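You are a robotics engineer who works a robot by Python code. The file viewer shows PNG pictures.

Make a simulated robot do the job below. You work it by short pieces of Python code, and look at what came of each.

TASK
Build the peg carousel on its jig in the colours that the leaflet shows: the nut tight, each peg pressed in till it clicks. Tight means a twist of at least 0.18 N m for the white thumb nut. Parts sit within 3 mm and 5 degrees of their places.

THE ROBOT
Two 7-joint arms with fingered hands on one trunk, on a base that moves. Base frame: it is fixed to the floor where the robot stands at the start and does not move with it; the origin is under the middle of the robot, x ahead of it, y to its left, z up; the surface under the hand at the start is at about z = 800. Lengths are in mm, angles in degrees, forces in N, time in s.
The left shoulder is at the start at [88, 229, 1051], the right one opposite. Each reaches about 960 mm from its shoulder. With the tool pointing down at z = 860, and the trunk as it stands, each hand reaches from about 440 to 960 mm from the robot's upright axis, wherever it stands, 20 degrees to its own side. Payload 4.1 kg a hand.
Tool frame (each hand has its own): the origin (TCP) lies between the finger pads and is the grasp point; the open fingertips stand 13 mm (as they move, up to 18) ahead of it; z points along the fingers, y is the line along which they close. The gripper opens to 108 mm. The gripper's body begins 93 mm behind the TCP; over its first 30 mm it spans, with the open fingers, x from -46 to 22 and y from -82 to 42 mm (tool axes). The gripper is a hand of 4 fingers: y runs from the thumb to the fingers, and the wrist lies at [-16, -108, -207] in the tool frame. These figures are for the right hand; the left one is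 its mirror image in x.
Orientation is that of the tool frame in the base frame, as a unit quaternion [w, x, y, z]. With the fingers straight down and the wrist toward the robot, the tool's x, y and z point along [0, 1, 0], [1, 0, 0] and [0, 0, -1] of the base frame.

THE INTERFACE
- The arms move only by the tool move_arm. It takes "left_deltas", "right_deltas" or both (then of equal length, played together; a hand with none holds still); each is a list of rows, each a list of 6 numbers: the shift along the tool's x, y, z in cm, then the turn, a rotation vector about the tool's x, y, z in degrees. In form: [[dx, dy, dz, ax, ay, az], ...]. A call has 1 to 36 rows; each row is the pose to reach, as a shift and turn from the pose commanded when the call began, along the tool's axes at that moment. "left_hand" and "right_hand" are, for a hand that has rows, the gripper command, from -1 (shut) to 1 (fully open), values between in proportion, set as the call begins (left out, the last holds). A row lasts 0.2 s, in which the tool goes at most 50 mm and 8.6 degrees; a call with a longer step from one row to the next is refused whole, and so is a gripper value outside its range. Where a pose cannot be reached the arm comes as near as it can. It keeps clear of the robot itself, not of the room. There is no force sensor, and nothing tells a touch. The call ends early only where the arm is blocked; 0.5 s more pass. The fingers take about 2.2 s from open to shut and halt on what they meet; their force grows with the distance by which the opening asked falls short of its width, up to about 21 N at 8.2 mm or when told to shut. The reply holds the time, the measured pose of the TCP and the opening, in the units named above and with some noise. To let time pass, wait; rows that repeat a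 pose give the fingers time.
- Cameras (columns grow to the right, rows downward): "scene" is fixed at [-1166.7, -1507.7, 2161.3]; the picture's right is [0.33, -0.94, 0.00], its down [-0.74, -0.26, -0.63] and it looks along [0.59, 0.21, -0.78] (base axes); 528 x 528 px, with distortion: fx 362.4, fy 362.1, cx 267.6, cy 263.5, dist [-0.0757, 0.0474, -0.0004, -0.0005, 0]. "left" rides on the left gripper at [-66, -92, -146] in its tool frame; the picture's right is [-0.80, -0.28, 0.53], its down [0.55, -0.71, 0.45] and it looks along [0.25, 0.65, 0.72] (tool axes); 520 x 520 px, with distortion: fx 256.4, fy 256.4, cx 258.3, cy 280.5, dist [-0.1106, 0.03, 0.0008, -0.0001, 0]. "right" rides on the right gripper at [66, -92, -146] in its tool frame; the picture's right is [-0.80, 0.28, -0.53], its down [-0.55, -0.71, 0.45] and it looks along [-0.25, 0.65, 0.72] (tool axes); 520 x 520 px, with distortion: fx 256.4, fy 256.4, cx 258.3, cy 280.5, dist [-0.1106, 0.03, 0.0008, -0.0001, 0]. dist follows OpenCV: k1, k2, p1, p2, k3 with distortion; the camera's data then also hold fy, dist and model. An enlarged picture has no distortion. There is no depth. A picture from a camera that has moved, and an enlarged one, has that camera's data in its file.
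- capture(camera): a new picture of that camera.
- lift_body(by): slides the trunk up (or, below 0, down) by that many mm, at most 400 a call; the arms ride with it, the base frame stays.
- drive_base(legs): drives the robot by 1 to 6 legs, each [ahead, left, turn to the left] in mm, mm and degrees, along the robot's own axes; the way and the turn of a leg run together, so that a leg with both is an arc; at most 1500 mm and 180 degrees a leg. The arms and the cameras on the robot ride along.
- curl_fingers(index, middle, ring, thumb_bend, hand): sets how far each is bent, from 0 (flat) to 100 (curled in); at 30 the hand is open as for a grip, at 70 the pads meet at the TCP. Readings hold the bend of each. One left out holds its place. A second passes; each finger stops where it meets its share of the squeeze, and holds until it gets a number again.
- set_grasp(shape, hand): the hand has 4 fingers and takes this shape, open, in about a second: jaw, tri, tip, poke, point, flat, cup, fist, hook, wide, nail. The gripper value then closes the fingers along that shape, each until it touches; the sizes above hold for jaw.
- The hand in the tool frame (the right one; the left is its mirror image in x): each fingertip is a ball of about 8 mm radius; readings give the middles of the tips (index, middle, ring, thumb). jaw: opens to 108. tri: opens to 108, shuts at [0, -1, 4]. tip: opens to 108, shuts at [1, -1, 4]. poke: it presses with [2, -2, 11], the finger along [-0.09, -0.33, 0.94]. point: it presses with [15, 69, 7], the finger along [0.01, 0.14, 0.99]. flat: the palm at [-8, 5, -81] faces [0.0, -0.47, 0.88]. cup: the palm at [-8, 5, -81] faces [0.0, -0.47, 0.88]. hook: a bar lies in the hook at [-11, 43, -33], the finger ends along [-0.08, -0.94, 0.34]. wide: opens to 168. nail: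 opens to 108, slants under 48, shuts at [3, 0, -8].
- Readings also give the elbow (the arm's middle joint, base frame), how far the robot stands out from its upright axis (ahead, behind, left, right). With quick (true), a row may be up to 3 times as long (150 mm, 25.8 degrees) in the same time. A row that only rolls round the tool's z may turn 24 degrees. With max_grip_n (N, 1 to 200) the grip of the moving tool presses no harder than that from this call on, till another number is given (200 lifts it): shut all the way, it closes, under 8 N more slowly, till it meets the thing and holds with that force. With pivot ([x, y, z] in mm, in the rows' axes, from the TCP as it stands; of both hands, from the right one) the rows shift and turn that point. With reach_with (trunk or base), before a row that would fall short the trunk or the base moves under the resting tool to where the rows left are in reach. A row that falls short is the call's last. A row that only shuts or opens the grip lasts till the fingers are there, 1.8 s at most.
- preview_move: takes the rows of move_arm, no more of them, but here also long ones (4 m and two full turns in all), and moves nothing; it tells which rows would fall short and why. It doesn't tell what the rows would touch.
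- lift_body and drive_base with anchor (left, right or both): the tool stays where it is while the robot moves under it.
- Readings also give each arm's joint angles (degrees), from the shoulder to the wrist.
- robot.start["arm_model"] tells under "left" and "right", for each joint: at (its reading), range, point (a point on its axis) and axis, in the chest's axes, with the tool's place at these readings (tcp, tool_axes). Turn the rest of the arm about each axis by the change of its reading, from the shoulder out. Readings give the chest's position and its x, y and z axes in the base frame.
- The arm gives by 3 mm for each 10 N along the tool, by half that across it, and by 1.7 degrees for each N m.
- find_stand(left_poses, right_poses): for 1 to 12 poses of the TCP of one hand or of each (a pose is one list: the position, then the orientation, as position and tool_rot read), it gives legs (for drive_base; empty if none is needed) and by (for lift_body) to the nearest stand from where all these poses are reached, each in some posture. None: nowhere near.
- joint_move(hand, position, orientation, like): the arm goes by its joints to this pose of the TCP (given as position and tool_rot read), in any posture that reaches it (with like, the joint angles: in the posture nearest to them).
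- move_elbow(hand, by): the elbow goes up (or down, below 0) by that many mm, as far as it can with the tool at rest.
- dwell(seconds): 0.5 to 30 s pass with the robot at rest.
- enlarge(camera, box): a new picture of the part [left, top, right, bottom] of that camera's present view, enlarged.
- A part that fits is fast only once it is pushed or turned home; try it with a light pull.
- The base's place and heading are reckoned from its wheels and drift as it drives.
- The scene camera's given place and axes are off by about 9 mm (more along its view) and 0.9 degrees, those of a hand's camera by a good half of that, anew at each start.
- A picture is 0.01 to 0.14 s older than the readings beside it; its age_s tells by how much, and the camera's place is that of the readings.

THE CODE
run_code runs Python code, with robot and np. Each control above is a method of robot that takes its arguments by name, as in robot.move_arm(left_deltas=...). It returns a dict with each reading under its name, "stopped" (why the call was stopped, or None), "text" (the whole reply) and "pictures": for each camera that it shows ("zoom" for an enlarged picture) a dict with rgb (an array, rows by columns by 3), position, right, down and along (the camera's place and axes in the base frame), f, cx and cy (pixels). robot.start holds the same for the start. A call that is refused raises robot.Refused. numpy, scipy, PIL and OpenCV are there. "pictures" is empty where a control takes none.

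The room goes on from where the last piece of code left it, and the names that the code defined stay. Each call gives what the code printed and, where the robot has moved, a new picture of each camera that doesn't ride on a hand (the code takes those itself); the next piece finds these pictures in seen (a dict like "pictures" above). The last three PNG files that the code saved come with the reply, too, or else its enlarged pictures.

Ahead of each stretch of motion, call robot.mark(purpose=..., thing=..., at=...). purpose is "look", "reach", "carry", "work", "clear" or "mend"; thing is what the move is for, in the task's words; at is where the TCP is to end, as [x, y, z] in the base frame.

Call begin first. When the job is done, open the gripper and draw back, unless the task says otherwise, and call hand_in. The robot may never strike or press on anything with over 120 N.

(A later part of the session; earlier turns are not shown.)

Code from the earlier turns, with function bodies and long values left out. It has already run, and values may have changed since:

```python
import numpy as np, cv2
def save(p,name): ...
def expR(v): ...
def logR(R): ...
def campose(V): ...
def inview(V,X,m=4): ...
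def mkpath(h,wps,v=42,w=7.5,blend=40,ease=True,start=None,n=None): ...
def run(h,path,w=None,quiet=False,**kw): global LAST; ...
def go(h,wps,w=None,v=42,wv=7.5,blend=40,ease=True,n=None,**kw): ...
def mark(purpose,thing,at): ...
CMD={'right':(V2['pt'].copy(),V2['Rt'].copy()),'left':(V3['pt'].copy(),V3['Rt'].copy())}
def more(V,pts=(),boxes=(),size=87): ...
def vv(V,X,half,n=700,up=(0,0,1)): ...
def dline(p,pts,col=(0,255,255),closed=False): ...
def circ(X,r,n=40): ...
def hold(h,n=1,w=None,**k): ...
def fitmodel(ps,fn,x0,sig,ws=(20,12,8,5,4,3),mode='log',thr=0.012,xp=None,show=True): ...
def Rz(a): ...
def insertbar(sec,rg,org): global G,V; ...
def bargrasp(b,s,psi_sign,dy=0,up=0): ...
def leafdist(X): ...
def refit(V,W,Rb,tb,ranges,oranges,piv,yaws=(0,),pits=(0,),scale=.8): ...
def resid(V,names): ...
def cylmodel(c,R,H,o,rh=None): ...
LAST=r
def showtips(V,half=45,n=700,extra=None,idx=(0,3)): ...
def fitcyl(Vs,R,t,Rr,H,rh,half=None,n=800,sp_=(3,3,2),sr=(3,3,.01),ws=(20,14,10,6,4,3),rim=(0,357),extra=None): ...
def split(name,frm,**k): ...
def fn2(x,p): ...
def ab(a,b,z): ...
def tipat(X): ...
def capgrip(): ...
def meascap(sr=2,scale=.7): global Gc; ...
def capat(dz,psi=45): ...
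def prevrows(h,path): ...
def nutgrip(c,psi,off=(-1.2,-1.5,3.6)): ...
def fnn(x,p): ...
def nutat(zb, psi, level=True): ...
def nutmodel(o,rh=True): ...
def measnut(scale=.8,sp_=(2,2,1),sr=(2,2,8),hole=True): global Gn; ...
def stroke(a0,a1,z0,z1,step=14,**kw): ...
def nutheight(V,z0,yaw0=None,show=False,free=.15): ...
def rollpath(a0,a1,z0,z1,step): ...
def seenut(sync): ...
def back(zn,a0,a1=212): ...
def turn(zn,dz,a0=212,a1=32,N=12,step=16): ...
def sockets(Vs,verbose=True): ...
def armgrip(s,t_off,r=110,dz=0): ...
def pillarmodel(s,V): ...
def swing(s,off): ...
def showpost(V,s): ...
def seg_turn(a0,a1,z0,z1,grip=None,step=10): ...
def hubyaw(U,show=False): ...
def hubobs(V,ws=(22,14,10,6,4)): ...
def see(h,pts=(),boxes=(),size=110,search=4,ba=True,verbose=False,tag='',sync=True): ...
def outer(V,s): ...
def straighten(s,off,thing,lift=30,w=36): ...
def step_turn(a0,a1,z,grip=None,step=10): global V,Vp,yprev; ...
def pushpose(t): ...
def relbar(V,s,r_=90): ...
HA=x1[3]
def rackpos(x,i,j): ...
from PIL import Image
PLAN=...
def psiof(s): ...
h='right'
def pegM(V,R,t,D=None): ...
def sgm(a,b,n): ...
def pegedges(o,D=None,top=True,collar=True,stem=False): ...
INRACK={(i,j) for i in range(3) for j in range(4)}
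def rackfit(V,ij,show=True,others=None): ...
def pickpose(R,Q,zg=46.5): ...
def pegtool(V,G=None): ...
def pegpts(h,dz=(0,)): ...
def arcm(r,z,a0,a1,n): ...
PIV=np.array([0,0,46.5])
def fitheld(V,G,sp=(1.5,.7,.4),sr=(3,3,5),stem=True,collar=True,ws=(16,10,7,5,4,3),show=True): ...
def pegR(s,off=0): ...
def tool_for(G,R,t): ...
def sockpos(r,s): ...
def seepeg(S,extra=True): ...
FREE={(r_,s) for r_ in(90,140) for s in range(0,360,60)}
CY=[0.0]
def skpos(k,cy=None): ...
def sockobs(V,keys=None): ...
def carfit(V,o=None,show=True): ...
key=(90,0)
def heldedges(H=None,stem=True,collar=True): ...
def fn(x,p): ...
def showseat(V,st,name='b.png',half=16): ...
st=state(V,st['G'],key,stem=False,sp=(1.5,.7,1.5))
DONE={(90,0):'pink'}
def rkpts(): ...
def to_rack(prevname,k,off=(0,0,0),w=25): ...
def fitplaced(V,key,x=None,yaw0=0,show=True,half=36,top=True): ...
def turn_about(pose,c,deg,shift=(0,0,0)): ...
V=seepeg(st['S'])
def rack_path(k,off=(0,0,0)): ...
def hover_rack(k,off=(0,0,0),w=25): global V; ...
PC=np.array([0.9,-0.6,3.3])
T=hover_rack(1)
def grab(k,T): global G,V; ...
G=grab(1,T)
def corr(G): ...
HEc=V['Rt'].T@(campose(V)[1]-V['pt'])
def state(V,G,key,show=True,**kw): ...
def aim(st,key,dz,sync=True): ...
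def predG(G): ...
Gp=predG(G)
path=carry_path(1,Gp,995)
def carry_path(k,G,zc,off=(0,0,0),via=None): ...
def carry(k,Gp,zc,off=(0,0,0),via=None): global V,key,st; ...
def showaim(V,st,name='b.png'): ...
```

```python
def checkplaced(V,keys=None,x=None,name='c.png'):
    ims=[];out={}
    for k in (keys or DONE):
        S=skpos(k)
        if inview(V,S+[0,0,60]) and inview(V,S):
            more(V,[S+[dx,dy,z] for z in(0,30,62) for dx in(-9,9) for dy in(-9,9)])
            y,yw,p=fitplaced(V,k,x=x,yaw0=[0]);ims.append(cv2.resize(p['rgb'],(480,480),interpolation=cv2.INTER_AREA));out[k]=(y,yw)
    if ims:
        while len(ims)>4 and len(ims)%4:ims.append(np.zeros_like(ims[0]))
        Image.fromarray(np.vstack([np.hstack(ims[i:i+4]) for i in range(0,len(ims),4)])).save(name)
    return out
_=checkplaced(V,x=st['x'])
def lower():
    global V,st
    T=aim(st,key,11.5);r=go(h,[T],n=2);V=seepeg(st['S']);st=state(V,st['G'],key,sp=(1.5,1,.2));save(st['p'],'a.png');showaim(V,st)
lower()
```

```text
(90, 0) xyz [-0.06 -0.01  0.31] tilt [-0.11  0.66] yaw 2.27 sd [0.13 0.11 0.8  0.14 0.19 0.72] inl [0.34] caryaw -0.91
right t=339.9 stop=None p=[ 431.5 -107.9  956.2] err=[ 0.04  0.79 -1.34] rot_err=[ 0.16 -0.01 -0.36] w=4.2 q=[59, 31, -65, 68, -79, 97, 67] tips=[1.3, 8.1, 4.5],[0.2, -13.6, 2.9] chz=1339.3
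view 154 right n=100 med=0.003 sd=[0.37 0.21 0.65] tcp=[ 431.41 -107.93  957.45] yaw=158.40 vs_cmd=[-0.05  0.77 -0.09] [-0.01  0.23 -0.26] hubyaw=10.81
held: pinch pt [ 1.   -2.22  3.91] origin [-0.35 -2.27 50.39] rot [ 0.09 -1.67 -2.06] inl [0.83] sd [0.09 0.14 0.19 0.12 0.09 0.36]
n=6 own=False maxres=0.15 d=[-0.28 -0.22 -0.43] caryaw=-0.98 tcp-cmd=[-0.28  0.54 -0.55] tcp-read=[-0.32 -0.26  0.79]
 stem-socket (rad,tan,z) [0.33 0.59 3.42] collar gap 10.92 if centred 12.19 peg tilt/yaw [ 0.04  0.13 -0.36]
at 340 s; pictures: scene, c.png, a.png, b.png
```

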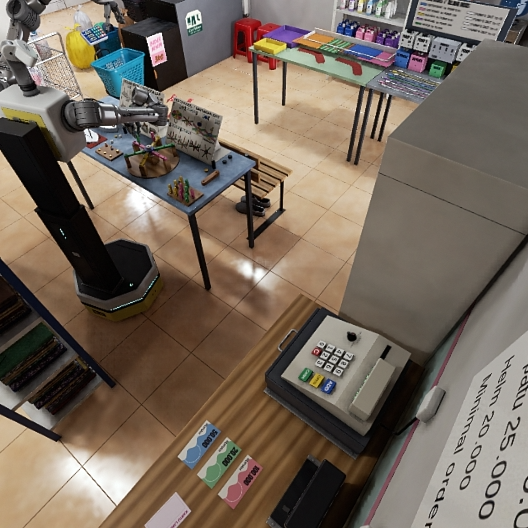

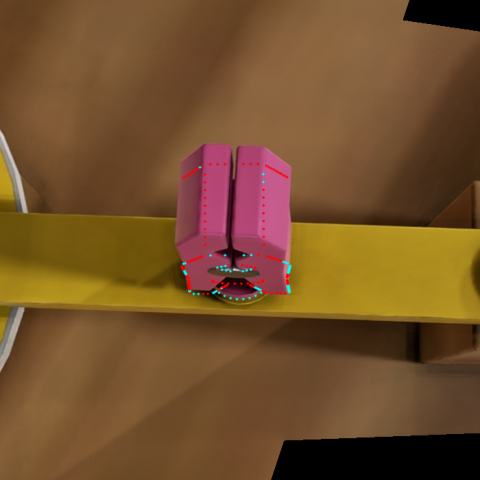

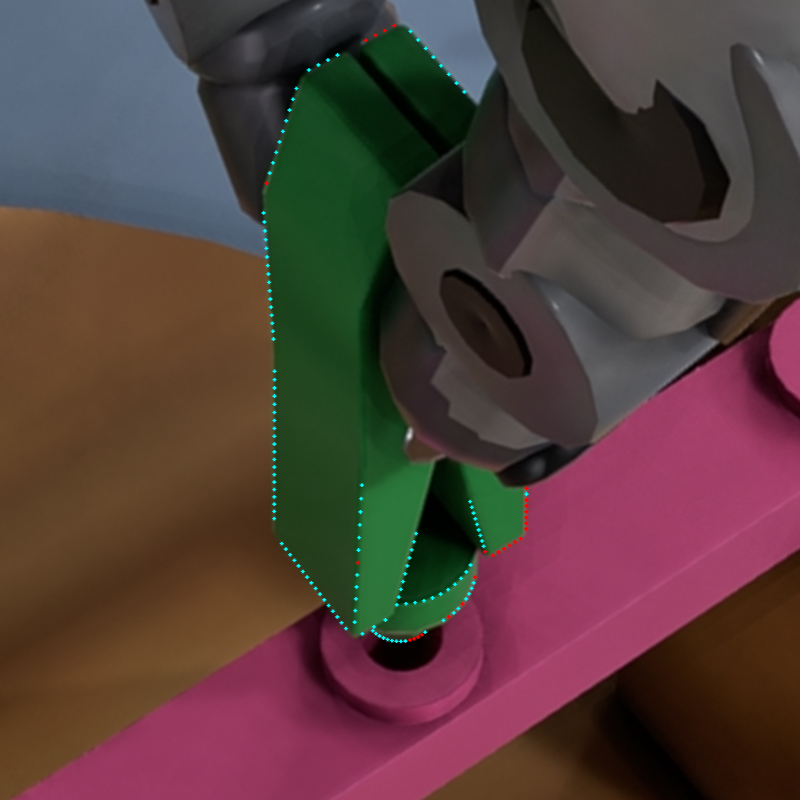

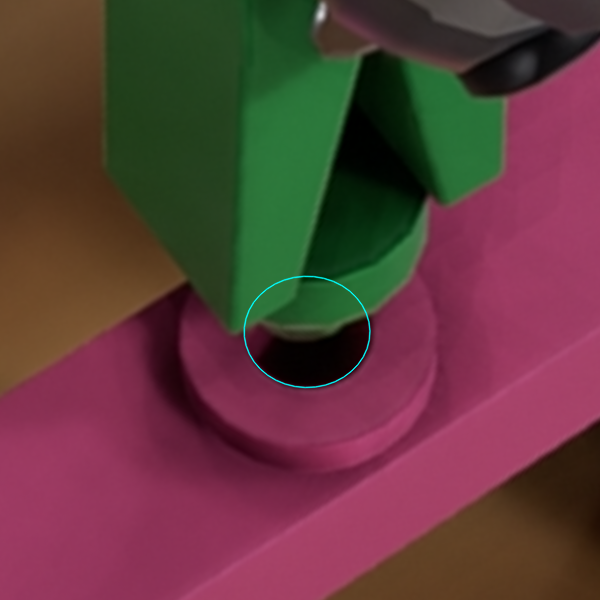

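```python
def enter(dz=3.5):
    global V,st
    assert np.linalg.norm(st['e'][:2])<1.5,'too far off'
    T=aim(st,key,dz);top=st['e'][2]+7.5
    r=run(h,[(T[0]+[0,0,(top-dz)*f],T[1]) for f in(.75,.38,0)])
    V=seepeg(st['S']);st=state(V,st['G'],key,stem=False,sp=(1.5,1,.4));save(st['p'],'a.png');showseat(V,st)
def showseat(V,st,name='b.png',half=16):
    q=vv(V,st['S']+[0,0,4],half,600);dline(q,circ(st['S']-st['x'][:3],7),closed=True);save(q,name)
enter()
```

```text
right t=341.0 stop=None p=[ 430.7 -110.5  950.3] err=[-0.84 -1.72  0.73] rot_err=[ 0.26 -0.42  0.05] w=4.2 q=[59, 31, -65, 68, -79, 96, 66] tips=[1.2, 9.8, 6.2],[0.2, -13.6, 2.9] chz=1339.8
view 155 right n=100 med=0.018 sd=[0.36 0.2  0.65] tcp=[ 430.99 -109.19  950.56] yaw=159.06 vs_cmd=[-0.55 -0.41  0.99] [ 0.09 -0.37  0.3 ] hubyaw=10.86
held: pinch pt [ 0.91 -1.49  3.83] origin [-0.81 -2.01 50.3 ] rot [ 0.68 -2.11 -2.01] inl [0.84] sd [0.16 0.25 0.35 0.16 0.12 0.34]
n=6 own=False maxres=0.19 d=[ 0.35 -0.07  0.83] caryaw=-0.98 tcp-cmd=[-0.2  -0.44  1.84] tcp-read=[0.65 1.28 1.11]
 stem-socket (rad,tan,z) [ 0.29 -0.12 -2.07] collar gap 5.43 if centred 5.58 peg tilt/yaw [-0.92 -0.63  0.26]
at 341 s; pictures: scene, a.png, b.png
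```

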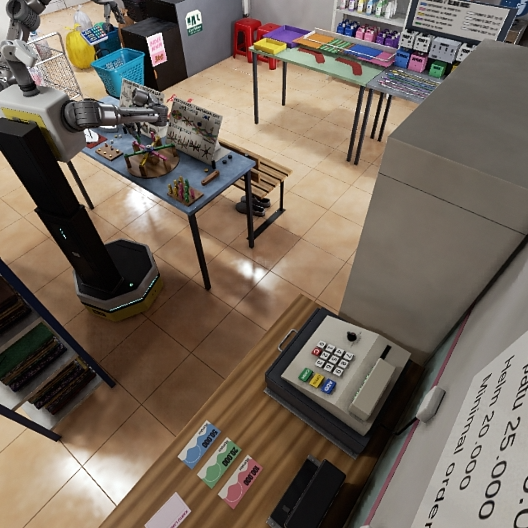

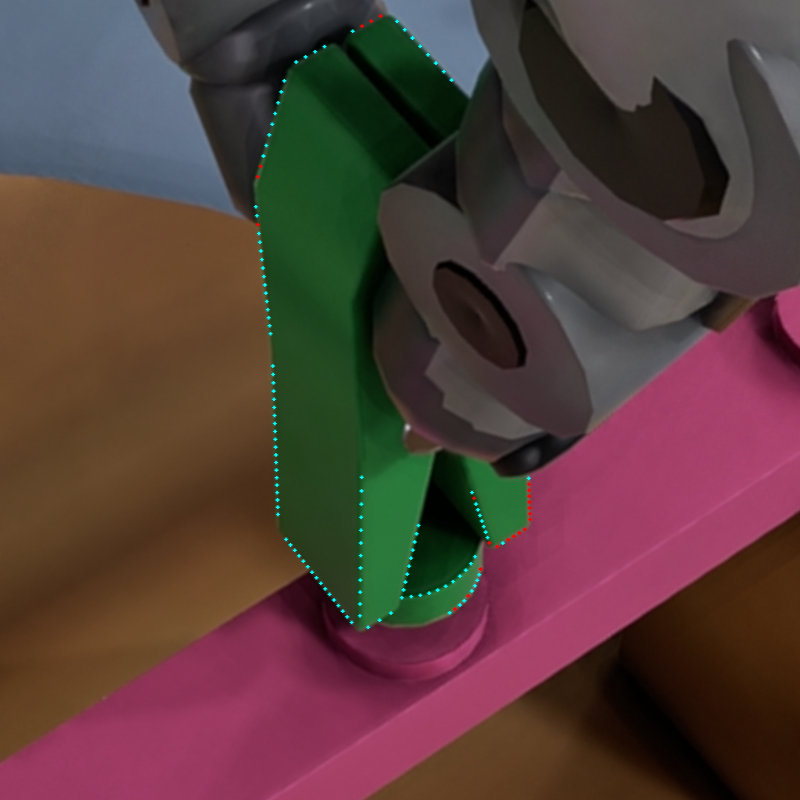

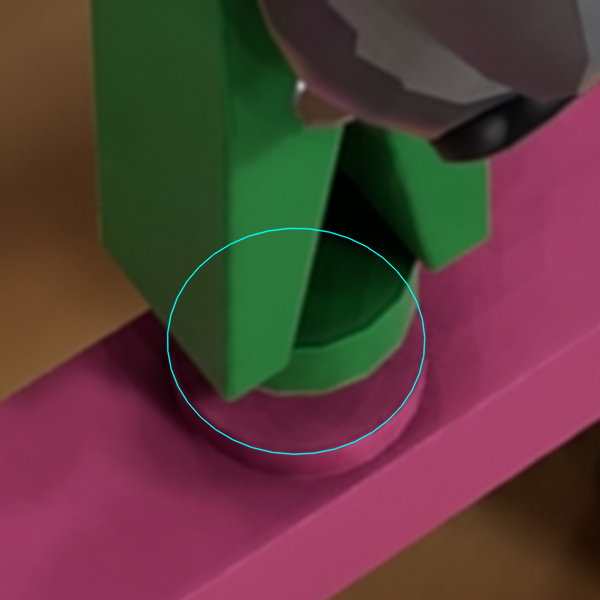

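```python
def upright(st,f=1.0):
    a=st['R']@[0,0,1];return -f*np.r_[a[:2]*46.5,0]
def press(name,over=6.5):
    global V,st
    p0,R0=CMD[h];lag=st['pt'][2]-p0[2];D=st['gap']-lag+over;u=upright(st,.8)
    assert st['gap']<6.8,'not entered'
    mark('work',name,np.r_[p0[:2],st['pt'][2]-st['gap']])
    r=run(h,[(p0+u*min(1,f*2)+[0,0,-D*f],R0) for f in(.3,.6,.85,1)])
    V=seepeg(st['S']);st=state(V,st['G'],key,stem=False,sp=(1.5,1,1));showseat(V,st,'a.png')
def pull(name,up=2.2):
    global V,st
    assert abs(st['gap'])<.8,'not home'
    p0,R0=CMD[h];z=st['pt'][2];u=upright(st,.8)
    r=run(h,[(np.r_[p0[:2],z-2]+u,R0),(np.r_[p0[:2],z+up]+u,R0)])
    V=seepeg(st['S']);st=state(V,st['G'],key,stem=False,sp=(1.5,1,1));showseat(V,st,'b.png')
press('green peg');pull('green peg')
```

```text
right t=342.3 stop=None p=[ 433.  -109.4  944.2] err=[ 0.76 -0.83  4.87] rot_err=[ 0.26 -0.42  0.05] w=4.2 q=[59, 31, -65, 67, -79, 96, 65] tips=[1.2, 9.8, 6.2],[0.2, -13.6, 2.9] chz=1338.9
view 156 right n=100 med=0.007 sd=[0.37 0.19 0.65] tcp=[ 431.79 -108.76  945.01] yaw=158.92 vs_cmd=[-0.46 -0.18  5.69] [ 0.09 -0.41  0.15] hubyaw=10.80
held: pinch pt [ 0.83 -1.35  3.39] origin [-0.34 -1.82 49.88] rot [ 0.6  -1.43 -1.91] inl [0.86] sd [0.23 0.39 0.54 0.23 0.15 0.34]
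n=5 own=False maxres=0.14 d=[ 0.19 -0.12  0.42] caryaw=-1.01 tcp-cmd=[-0.28 -0.27  6.14] tcp-read=[-1.03  0.55  1.26]
 stem-socket (rad,tan,z) [ 0.31 -0.34 -7.59] collar gap -0.09 if centred -0.08 peg tilt/yaw [-0.86  0.03  0.05]
right t=343.2 stop=None p=[ 435.1 -108.6  946. ] err=[ 2.33  0.17 -1.66] rot_err=[ 0.2  -0.33  0.05] w=4.1 q=[59, 31, -65, 67, -79, 96, 66] tips=[1.2, 9.8, 6.2],[0.2, -13.6, 2.9] chz=1339.4
view 157 right n=100 med=0.005 sd=[0.37 0.19 0.65] tcp=[ 432.91 -109.15  946.62] yaw=158.88 vs_cmd=[ 0.14 -0.39 -1.04] [-0.08 -0.24  0.11] hubyaw=10.62
held: pinch pt [ 1.02 -1.68  4.  ] origin [-0.39 -1.58 50.48] rot [-0.1  -1.75 -1.55] inl [0.88] sd [0.24 0.39 0.54 0.23 0.15 0.36]
n=5 own=False maxres=0.05 d=[ 0.09 -0.22  0.17] caryaw=-1.15 tcp-cmd=[ 0.23 -0.6  -0.87] tcp-read=[-2.1  -0.77  0.8 ]
 stem-socket (rad,tan,z) [-0.   -0.83 -6.86] collar gap 0.64 if centred -0.56 peg tilt/yaw [-0.07 -0.09 -0.23]
at 343 s; pictures: scene, a.png, b.png
```

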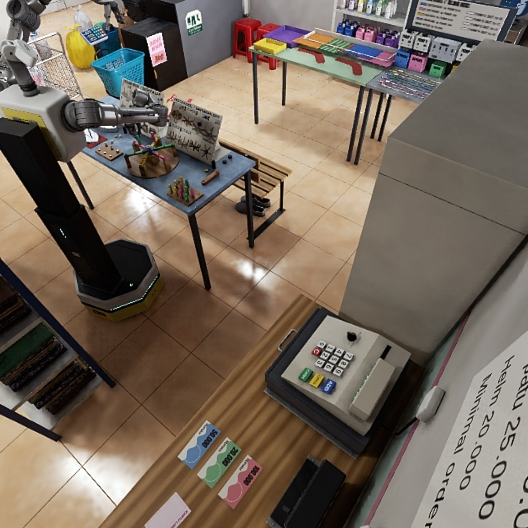

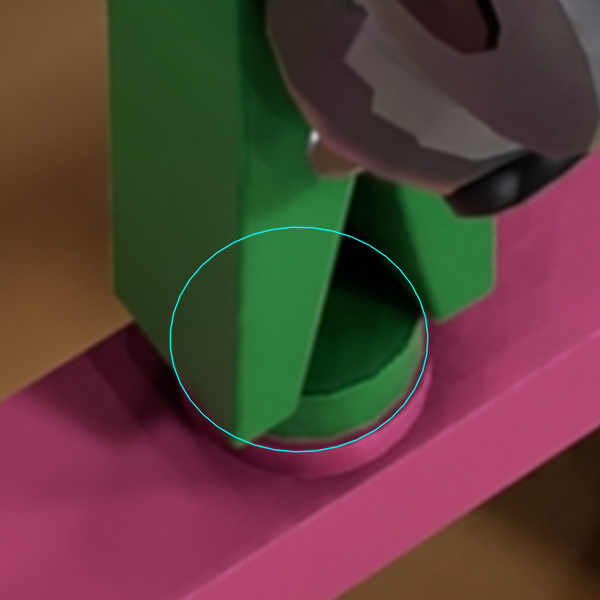

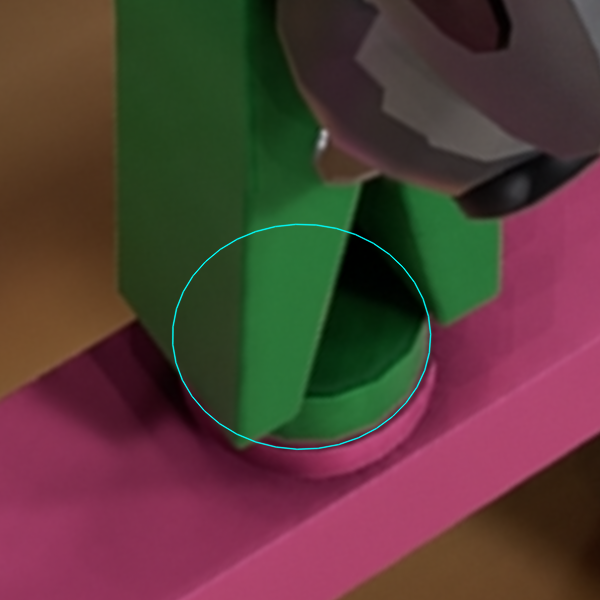

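```python
def fitplaced(V,key,x=None,yaw0=(0,),show=True,half=36,top=True,tilts=((0,0),)):
    if x is None:x,o=carfit(V,show=False);CY[0]=x[5]
    S=skpos(key)-x[:3];R0=pegR(key[1],CY[0]);oc=campose(V)[1];best=None;p0=vv(V,S+[0,0,30],half,700)
    for y0 in yaw0:
      for tl in tilts:
        R=R0@Rz(y0)@expR(np.radians([*tl,0]));p=dict(p0);p['rgb']=p0['rgb'].copy();M,T=pegedges(R.T@(oc-S),top=top)
        def fn(y,p):
            Rr=R@expR(np.radians(y[3:]));return M@Rr.T+S+y[:3],T@Rr.T
        y,sd,inl=fitmodel([p],fn,np.zeros(6),np.r_[.4,.4,.7,1.5,1.5,8],ws=(14,10,7,5,4,3))
        if best is None or inl[0]>best[2][0]:best=(y,sd,inl,R@expR(np.radians(y[3:])),p)
    y,sd,inl,R,p=best;Ra=Rz(HA+key[1]+CY[0]);rot=np.degrees(logR(Ra.T@R@R0.T@Ra));a=Ra.T@R@[0,0,1]
    if show:print(key,'offset rad,tan,z',(Ra.T@y[:3]).round(2),'lean rad,tan',np.degrees(a[:2]).round(2),'yaw',rot[2].round(2),'inl',np.round(inl,2),'caryaw',round(CY[0],2))
    return y,rot,p
TL=((0,0),(2,0),(-2,0),(0,2),(0,-2))
def letgo(name,check=False):
    global V,st
    p0,R0=CMD[h];mark('clear',name,p0+[0,0,45]);T=(p0+[0,0,-1.6],R0)
    r=run(h,[T,T],max_grip_n=4)
    if check:
        V=seepeg(st['S']);st=state(V,st['G'],key,stem=False,sp=(1.5,1,1))
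    r=hold(h,1,w=25)
    FREE.discard(key);DONE[key]=name
    V=seepeg(st['S']);y,rot,p=fitplaced(V,key,yaw0=(-7,0,7));save(p,'c.png')
    return rot
rot=letgo('green peg',True)
```

```text
right t=344.1 stop=None p=[ 434.9 -108.4  945.5] err=[ 2.13  0.37 -0.56] rot_err=[ 0.1  -0.39  0.05] w=5.5 q=[59, 31, -65, 67, -79, 96, 66] tips=[1.1, 10.1, 5.4],[-0.2, -13.9, 2.2] chz=1339.6
view 158 right n=100 med=0.006 sd=[0.37 0.19 0.65] tcp=[ 432.61 -108.96  946.16] yaw=158.87 vs_cmd=[-0.16 -0.19  0.1 ] [-0.07 -0.3   0.11] hubyaw=10.55
held: pinch pt [ 0.87 -1.56  4.08] origin [-0.41 -1.68 50.57] rot [ 0.17 -1.57 -1.7 ] inl [0.84] sd [0.24 0.4  0.57 0.23 0.16 0.35]
n=5 own=False maxres=0.16 d=[ 0.12 -0.09  0.27] caryaw=-1.27 tcp-cmd=[-0.03 -0.24  0.39] tcp-read=[-2.16 -0.61  0.95]
 stem-socket (rad,tan,z) [ 0.28 -0.48 -7.29] collar gap 0.21 if centred -0.11 peg tilt/yaw [-0.39  0.06  0.05]
right t=345.8 stop=None p=[ 433.1 -110.4  945.6] err=[ 0.33 -1.63 -0.46] rot_err=[ 0.1  -0.39  0.05] w=24.3 q=[59, 31, -65, 67, -79, 96, 66] tips=[0.6, 20.5, 5.1],[-0.9, -21.0, 3.0] chz=1339.6
view 159 right n=100 med=0.005 sd=[0.37 0.19 0.65] tcp=[ 432.69 -109.04  945.91] yaw=158.95 vs_cmd=[-0.08 -0.27 -0.16] [-0.07 -0.34  0.18] hubyaw=10.69
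(90, 60) offset rad,tan,z [ 0.24 -0.28 -0.09] lean rad,tan [0.16 0.22] yaw 0.54 inl [0.74] caryaw -1.12
at 346 s; pictures: scene, c.png
```

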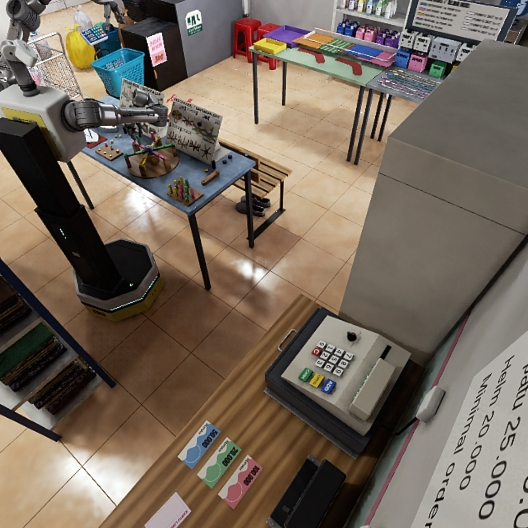

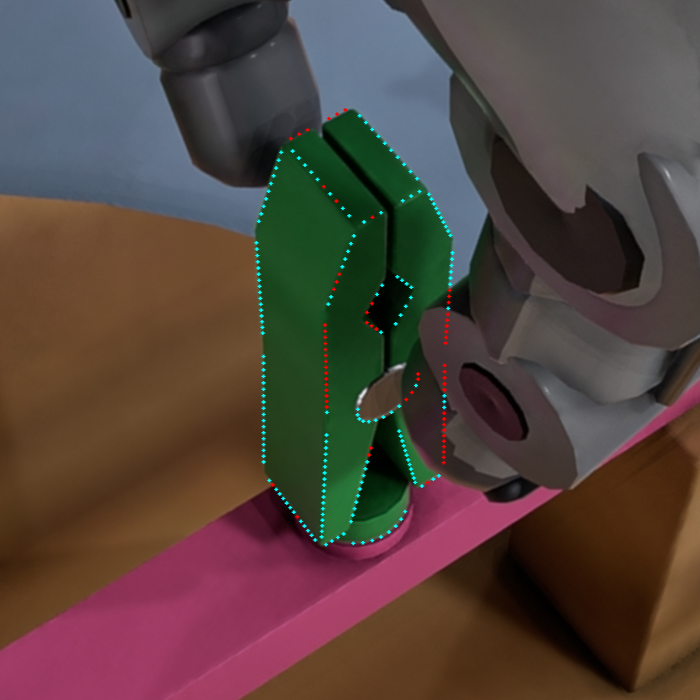

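```python
T=hover_rack(2);G=grab(2,T)
```

```text
right t=348.9 stop=None p=[ 252.2 -492.5  895.9] err=[ 3.58 -0.83 -1.1 ] rot_err=[-0.05 -0.32 -0.03] w=24.3 q=[27, 79, -59, 90, -80, 88, 30] tips=[0.6, 20.5, 5.1],[-0.9, -21.0, 3.0] chz=1338.4
view 160 right n=1 med=0.016 sd=[0.29 0.26 0.7 ] tcp=[ 250.88 -492.92  896.37] yaw=161.96 vs_cmd=[ 2.26 -1.25 -0.63] [-0.28 -0.21  0.16] hubyaw=0.00
rack [(0, 0), (0, 1), (1, 0), (1, 1), (2, 0)] off [0.03 0.39 0.52] sd [0.18 0.15 0.28] own [ 0.08  0.04  0.07 -0.21  0.45] inl [0.83 0.85 0.79 0.82 0.74]
move [ -2.45   2.91 -32.05] yaw 162.26
right t=350.0 stop=None p=[ 248.9 -490.4  863. ] err=[ 0.48 -0.38 -1.32] rot_err=[ 0.39 -0.14  0.01] w=24.3 q=[26, 76, -60, 87, -81, 87, 29] tips=[0.6, 20.5, 5.1],[-0.9, -21.0, 3.0] chz=1338.4
view 161 right n=1 med=0.008 sd=[0.27 0.23 0.7 ] tcp=[ 247.54 -490.79  863.99] yaw=162.38 vs_cmd=[-0.89 -0.78 -0.33] [ 0.19 -0.05  0.12] hubyaw=0.00
rack [(0, 0), (0, 1), (1, 0), (1, 1), (2, 0)] off [0.32 0.34 0.2 ] sd [0.18 0.15 0.25] own [ 0.05 -0.04  0.02 -0.08  0.5 ] inl [0.84 0.84 0.57 0.79 0.69]
pinch point in tool [ 0.05 -1.54  3.29]
right t=351.1 stop=None p=[ 249.1 -491.   862.9] err=[-0.48 -1.51 -1.42] rot_err=[ 0.36 -0.3   0.01] w=7.4 q=[26, 76, -60, 87, -81, 87, 29] tips=[0.6, 9.9, 3.7],[-0.4, -13.1, 2.4] chz=1338.4
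view 162 right n=1 med=0.009 sd=[0.27 0.23 0.7 ] tcp=[ 247.86 -490.72  863.24] yaw=162.43 vs_cmd=[-1.72 -1.23 -1.07] [ 0.21 -0.14  0.16] hubyaw=0.00
held: pinch pt [ 0.53 -0.88  3.26] origin [ 0.9  -1.28 49.75] rot [ 0.49  0.46 -1.79] inl [0.72] sd [0.12 0.18 0.24 0.15 0.11 0.45]
at 351 s; pictures: scene, a.png
```

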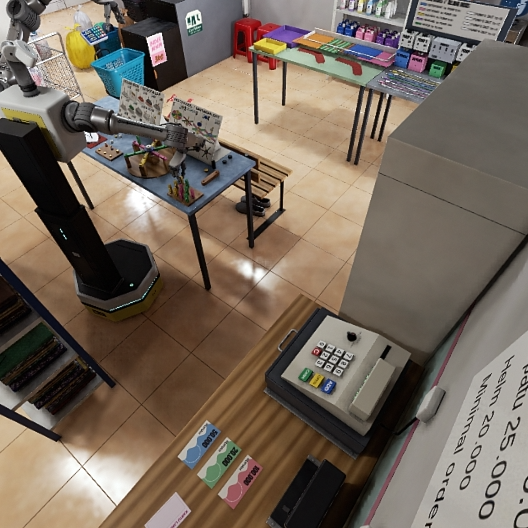

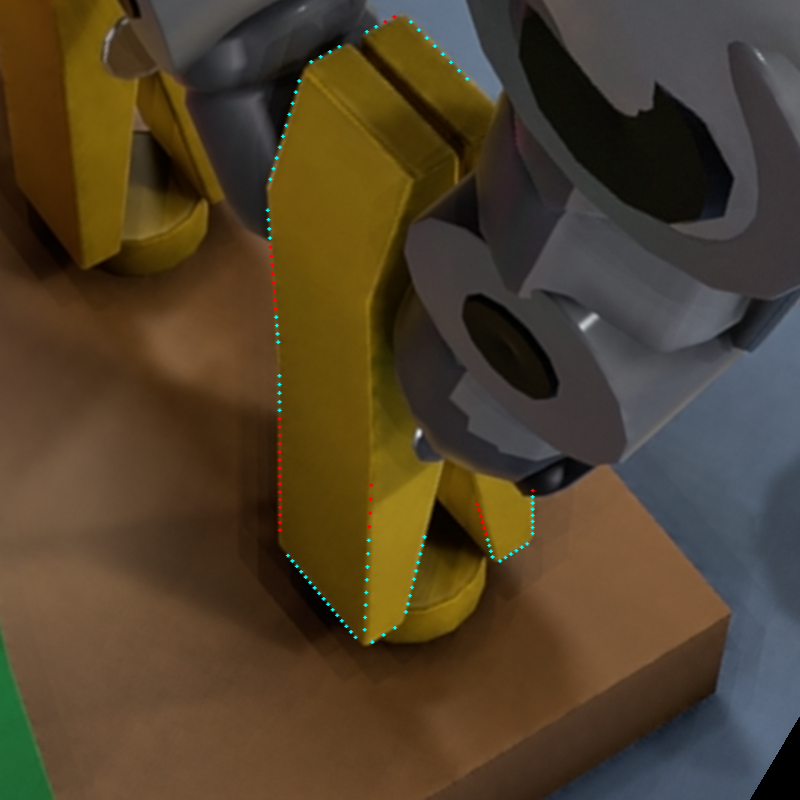

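```python
def predG(G):
    R=expR(np.radians([0.8,-0.4,0.5]))@G[0];pp=G[1]+G[0]@PIV;return R,pp-R@PIV
carry(2,predG(G),992);print(LAST['right_elbow'])
_=checkplaced(V,x=st['x'],name='b.png')
```

```text
right t=354.4 stop=None p=[ 344.5 -128.2  967.8] err=[-0.82 -0.22  1.31] rot_err=[ 0.04 -0.18  0.18] w=6.4 q=[76, 32, -92, 89, -78, 99, 33] tips=[2.4, 9.3, 4.1],[0.1, -12.0, 3.1] chz=1338.3
view 163 right n=102 med=0.026 sd=[0.22 0.2  0.57] tcp=[ 343.69 -128.74  968.7 ] yaw=-140.42 vs_cmd=[-1.62 -0.76  2.21] [-0.01 -0.17  0.18] hubyaw=10.67
held: pinch pt [ 0.59 -0.41  3.12] origin [ 0.94 -2.35 49.58] rot [ 2.38  0.47 -2.05] inl [0.86] sd [0.13 0.21 0.27 0.13 0.1  0.35]
n=8 own=True maxres=0.17 d=[-0.05 -0.14  0.17] caryaw=-1.13 tcp-cmd=[-1.65 -0.92  2.37] tcp-read=[-0.83 -0.7   1.05]
 stem-socket (rad,tan,z) [-0.13  1.17 16.03] collar gap 23.53 if centred 24.48 peg tilt/yaw [-1.2   0.56  0.96]
[358.9, -350.6, 1283.0]
(90, 60) offset rad,tan,z [ 0.11 -0.22  0.68] lean rad,tan [-0.04 -0.01] yaw 0.38 inl [0.82] caryaw -1.13
at 354 s; pictures: scene, a.png, c.png, b.png
```

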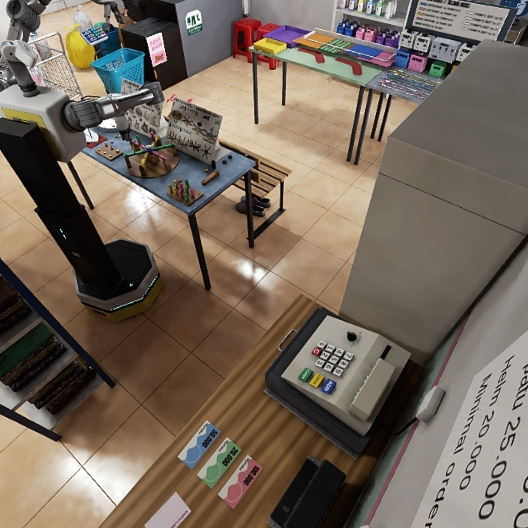

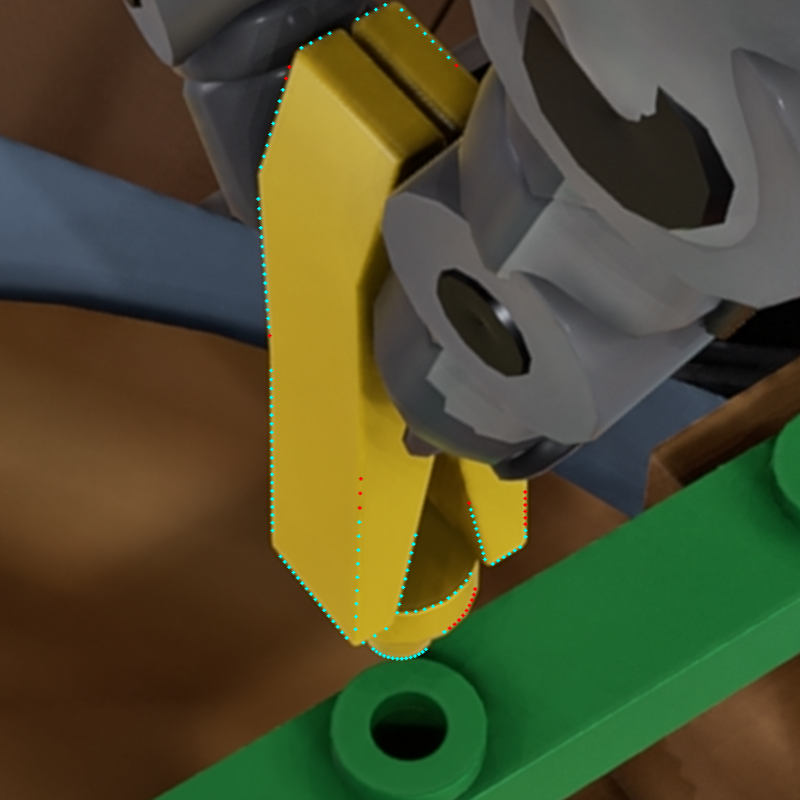

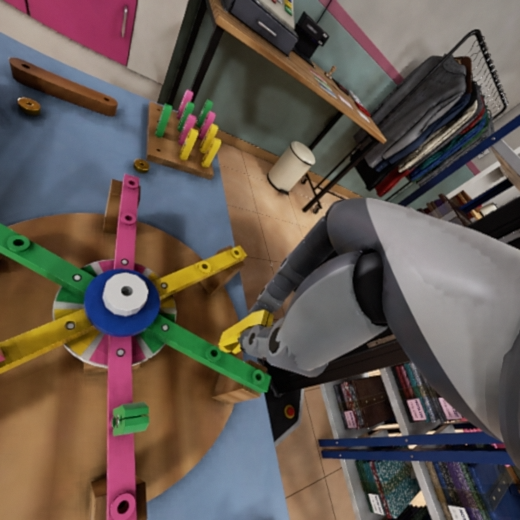

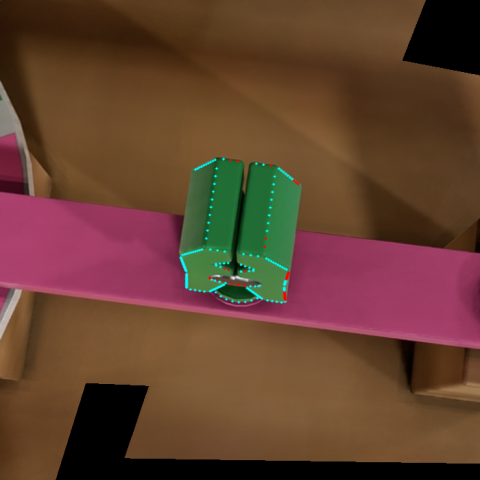

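```python
lower();enter()
```

```text
right t=355.3 stop=None p=[ 347.3 -126.8  954.8] err=[ 1.6   0.81 -2.06] rot_err=[ 0.25  0.21 -0.07] w=6.4 q=[75, 30, -93, 86, -78, 100, 31] tips=[2.4, 9.3, 4.1],[0.1, -12.0, 3.1] chz=1337.6
view 164 right n=102 med=0.018 sd=[0.23 0.21 0.56] tcp=[ 346.25 -127.04  955.76] yaw=-141.23 vs_cmd=[ 0.55  0.57 -1.1 ] [0.03 0.12 0.13] hubyaw=10.68
held: pinch pt [ 0.6  -0.44  3.08] origin [ 0.95 -2.43 49.53] rot [ 2.45  0.47 -1.9 ] inl [0.72] sd [0.11 0.16 0.19 0.14 0.11 0.37]
n=7 own=False maxres=0.20 d=[-0.07 -0.18  0.16] caryaw=-1.11 tcp-cmd=[ 0.52  0.39 -0.98] tcp-read=[-1.08 -0.41  1.08]
 stem-socket (rad,tan,z) [ 0.01 -0.7   3.06] collar gap 10.56 if centred 9.63 peg tilt/yaw [-0.01 -0.08 -0.03]
right t=356.4 stop=None p=[ 346.6 -126.9  949.7] err=[0.94 0.72 0.88] rot_err=[ 0.29 -0.1  -0.23] w=6.8 q=[75, 30, -93, 86, -78, 99, 31] tips=[2.4, 9.3, 4.1],[0.1, -12.0, 3.1] chz=1336.7
view 165 right n=102 med=0.009 sd=[0.22 0.21 0.56] tcp=[ 345.88 -127.49  950.37] yaw=-141.24 vs_cmd=[0.22 0.13 1.55] [ 0.08 -0.04 -0.04] hubyaw=10.67
held: pinch pt [ 0.56 -0.3   2.9 ] origin [ 0.81 -2.12 49.37] rot [ 2.24  0.35 -1.97] inl [0.8] sd [0.18 0.28 0.35 0.18 0.13 0.37]
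n=7 own=False maxres=0.23 d=[ 0.13 -0.1   0.52] caryaw=-1.13 tcp-cmd=[0.29 0.09 2.11] tcp-read=[-0.65 -0.63  1.23]
 stem-socket (rad,tan,z) [ 0.11 -0.   -1.71] collar gap 5.79 if centred 5.88 peg tilt/yaw [ 0.12 -0.2   0.05]
at 356 s; pictures: scene, a.png, b.png
```

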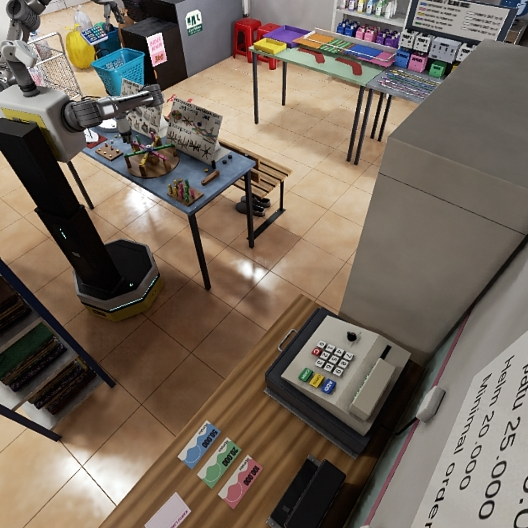

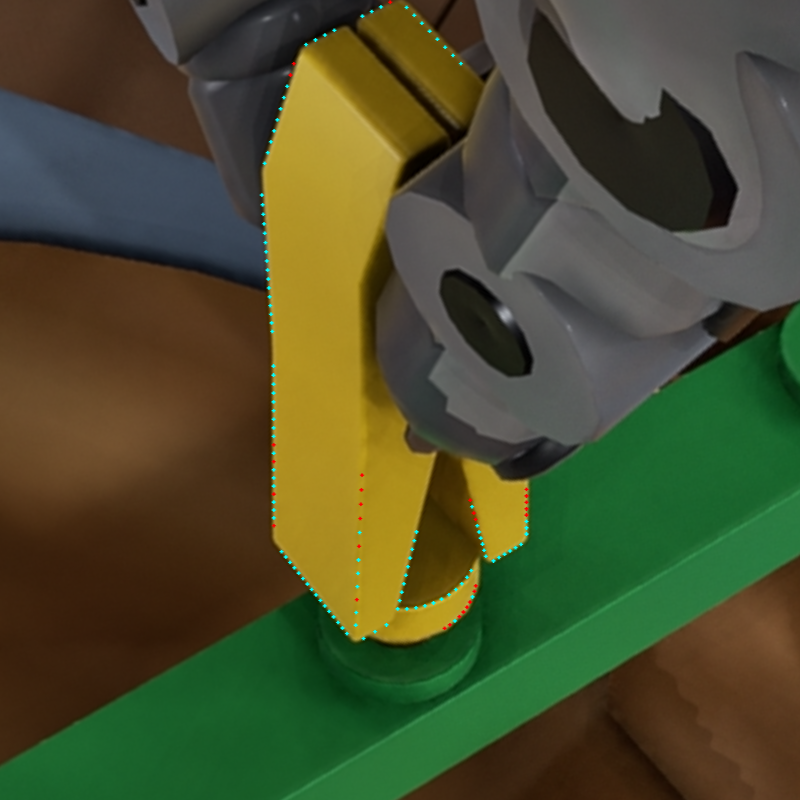

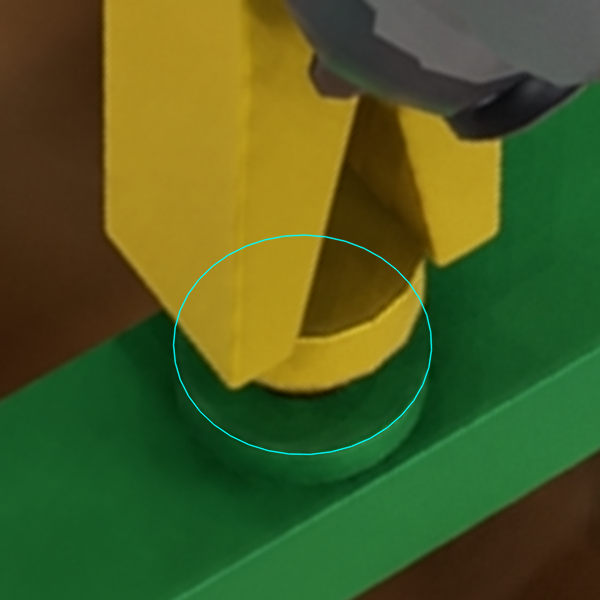

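```python
def finish(name):
    press(name);pull(name)
    assert abs(st['gap'])<1.0 and st['pt'][2]-CMD[h][0][2]<0.3,'check the pull'
    return letgo(name)
rot=finish('yellow peg')
```

```text
right t=357.7 stop=None p=[ 346.3 -126.3  943.2] err=[0.78 1.28 4.65] rot_err=[ 0.39 -0.15 -0.13] w=6.8 q=[74, 30, -93, 85, -79, 99, 30] tips=[2.4, 9.3, 4.1],[0.9, -11.9, 2.4] chz=1337.9
view 166 right n=101 med=0.004 sd=[0.24 0.23 0.58] tcp=[ 345.67 -127.4   943.67] yaw=-141.20 vs_cmd=[0.15 0.18 5.12] [ 0.14 -0.13 -0.  ] hubyaw=10.69
held: pinch pt [ 0.72 -0.59  1.51] origin [ 1.24 -2.46 47.97] rot [ 2.29  0.67 -1.91] inl [0.84] sd [0.3  0.48 0.58 0.31 0.18 0.34]
n=6 own=False maxres=0.12 d=[0.11 0.02 0.59] caryaw=-1.12 tcp-cmd=[0.25 0.22 5.71] tcp-read=[-0.53 -1.05  1.07]
 stem-socket (rad,tan,z) [-0.18 -0.49 -7.  ] collar gap 0.5 if centred -0.26 peg tilt/yaw [-0.04  0.16  0.02]
right t=358.6 stop=None p=[ 346.5 -126.5  945.6] err=[ 0.89  1.14 -0.87] rot_err=[ 0.29 -0.1  -0.23] w=6.6 q=[74, 30, -93, 85, -78, 99, 31] tips=[2.4, 9.3, 4.1],[0.1, -11.7, 2.9] chz=1337.4
view 167 right n=102 med=0.028 sd=[0.22 0.22 0.56] tcp=[ 346.2  -127.32  945.66] yaw=-141.23 vs_cmd=[ 0.59  0.32 -0.81] [ 0.09 -0.04 -0.03] hubyaw=10.75
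held: pinch pt [ 1.27 -1.59  1.4 ] origin [ 1.32 -2.85 47.89] rot [ 1.56  0.08 -1.81] inl [0.9] sd [0.25 0.39 0.49 0.23 0.14 0.36]
n=7 own=False maxres=0.44 d=[-0.27 -0.22  0.1 ] caryaw=-1.07 tcp-cmd=[ 0.55  0.03 -0.9 ] tcp-read=[-0.35 -1.11 -0.03]
 stem-socket (rad,tan,z) [-0.73 -0.94 -5.62] collar gap 1.88 if centred -0.11 peg tilt/yaw [ 0.73 -0.38 -0.17]
right t=359.5 stop=None p=[ 345.7 -126.6  945.5] err=[0.09 1.04 0.63] rot_err=[ 0.29 -0.1  -0.13] w=7.0 q=[74, 30, -93, 85, -78, 99, 31] tips=[1.0, 9.7, 4.1],[-0.1, -13.0, 3.0] chz=1337.5
right t=361.2 stop=None p=[ 345.7 -126.5  945.5] err=[0.09 1.14 0.63] rot_err=[ 0.29 -0.1  -0.13] w=23.9 q=[74, 30, -93, 85, -78, 99, 31] tips=[0.3, 19.6, 4.9],[-0.8, -20.9, 3.1] chz=1337.5
view 168 right n=102 med=0.019 sd=[0.22 0.22 0.56] tcp=[ 345.82 -127.28  945.27] yaw=-141.21 vs_cmd=[0.22 0.36 0.41] [ 0.12 -0.03 -0.01] hubyaw=10.70
(90, 120) offset rad,tan,z [-0.07 -0.08  0.13] lean rad,tan [ 0.18 -0.67] yaw 0.17 inl [0.75] caryaw -1.11
at 361 s; pictures: scene, a.png, b.png, c.png
```

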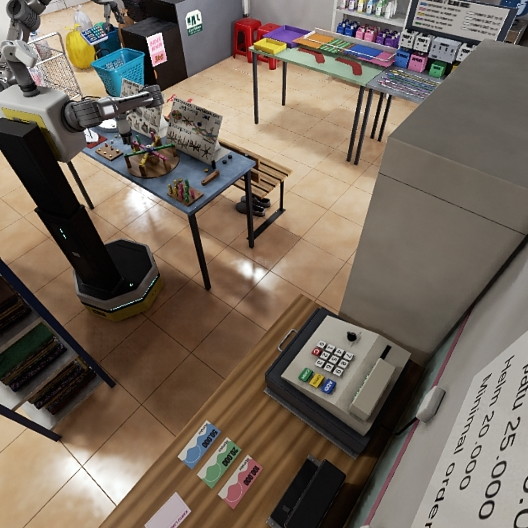

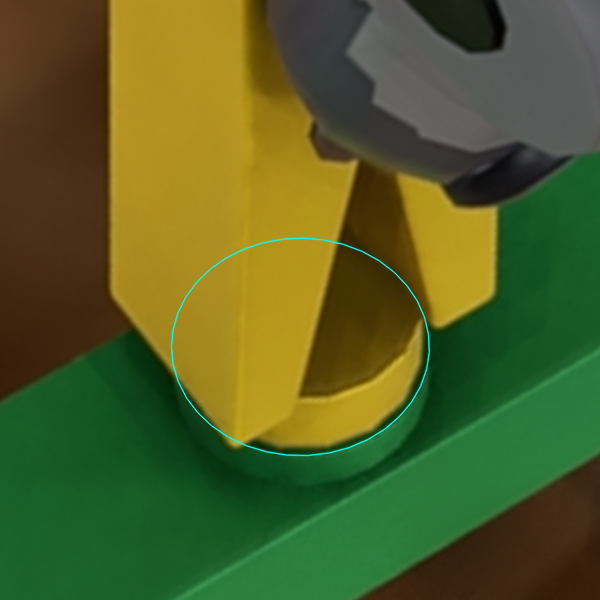

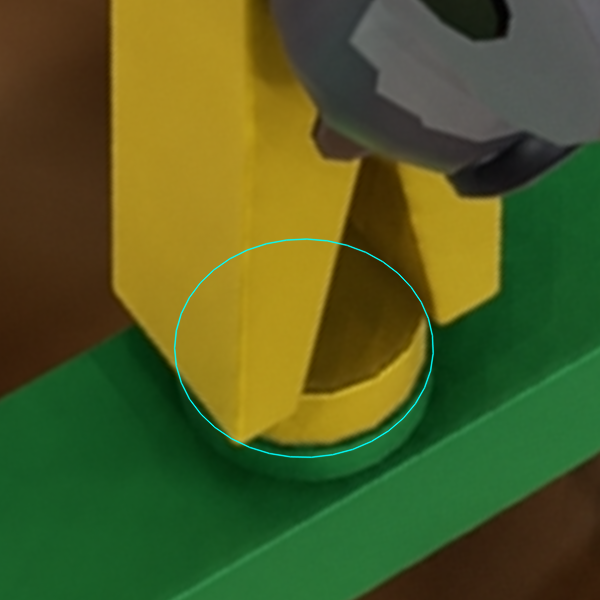

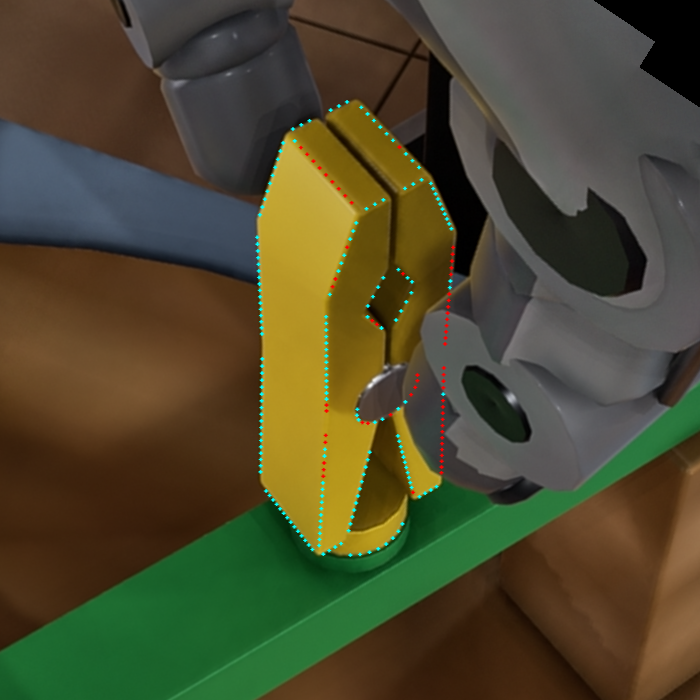

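```python
T=hover_rack(3);G=grab(3,T)
```

```text
right t=364.8 stop=None p=[ 164.2 -601.6  894.8] err=[-1.39  1.61 -2.2 ] rot_err=[ 0.25  0.04 -0.44] w=24.0 q=[41, 94, -96, 89, -66, 70, 9] tips=[0.3, 19.6, 4.9],[-0.8, -20.9, 3.1] chz=1341.4
view 169 right n=0 med=-1.000 sd=[0.7 0.7 0.7] tcp=[ 163.19 -601.62  895.84] yaw=161.61 vs_cmd=[-2.4   1.59 -1.16] [ 0.08 -0.02 -0.19] hubyaw=0.00
rack [(1, 3), (2, 3), (1, 1), (0, 1), (1, 0)] off [0.67 0.29 0.27] sd [0.12 0.19 0.25] own [ 0.01 -0.01  0.09 -0.06  0.86] inl [0.86 0.74 0.81 0.94 0.96]
move [  2.72  -0.2  -31.77] yaw 162.67
right t=366.1 stop=None p=[ 166.6 -602.   862.2] err=[ 0.69 -0.18 -1.87] rot_err=[-0.02 -0.16 -0.17] w=24.0 q=[42, 90, -99, 85, -66, 68, 8] tips=[0.3, 19.6, 4.9],[-0.8, -20.9, 3.1] chz=1339.8
view 170 right n=0 med=-1.000 sd=[0.7 0.7 0.7] tcp=[ 165.75 -602.18  863.03] yaw=162.65 vs_cmd=[-0.16 -0.36 -1.04] [-0.07  0.04 -0.02] hubyaw=0.00
rack [(1, 3), (2, 3), (1, 1), (0, 1), (1, 0)] off [0.45 0.22 0.39] sd [0.13 0.19 0.2 ] own [ 0.04 -0.06 -0.08 -0.02  1.2 ] inl [0.83 0.63 0.84 0.96 0.96]
pinch point in tool [ 0.7  -0.65  2.14]
right t=368.0 stop=None p=[ 166.5 -602.   862.2] err=[ 0.59 -0.18 -1.87] rot_err=[-0.09 -0.07 -0.17] w=5.4 q=[42, 90, -99, 85, -66, 68, 8] tips=[2.2, 9.6, 4.1],[-0.1, -12.4, 2.7] chz=1339.8
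view 171 right n=0 med=-1.000 sd=[0.7 0.7 0.7] tcp=[ 165.69 -602.17  863.08] yaw=162.65 vs_cmd=[-0.22 -0.35 -0.99] [-0.05  0.08 -0.02] hubyaw=0.00
held: pinch pt [ 1.41 -1.25  2.16] origin [ 0.9  -1.13 48.66] rot [-0.12 -0.64 -3.95] inl [0.65] sd [0.12 0.18 0.24 0.15 0.12 0.44]
at 368 s; pictures: scene, a.png
```

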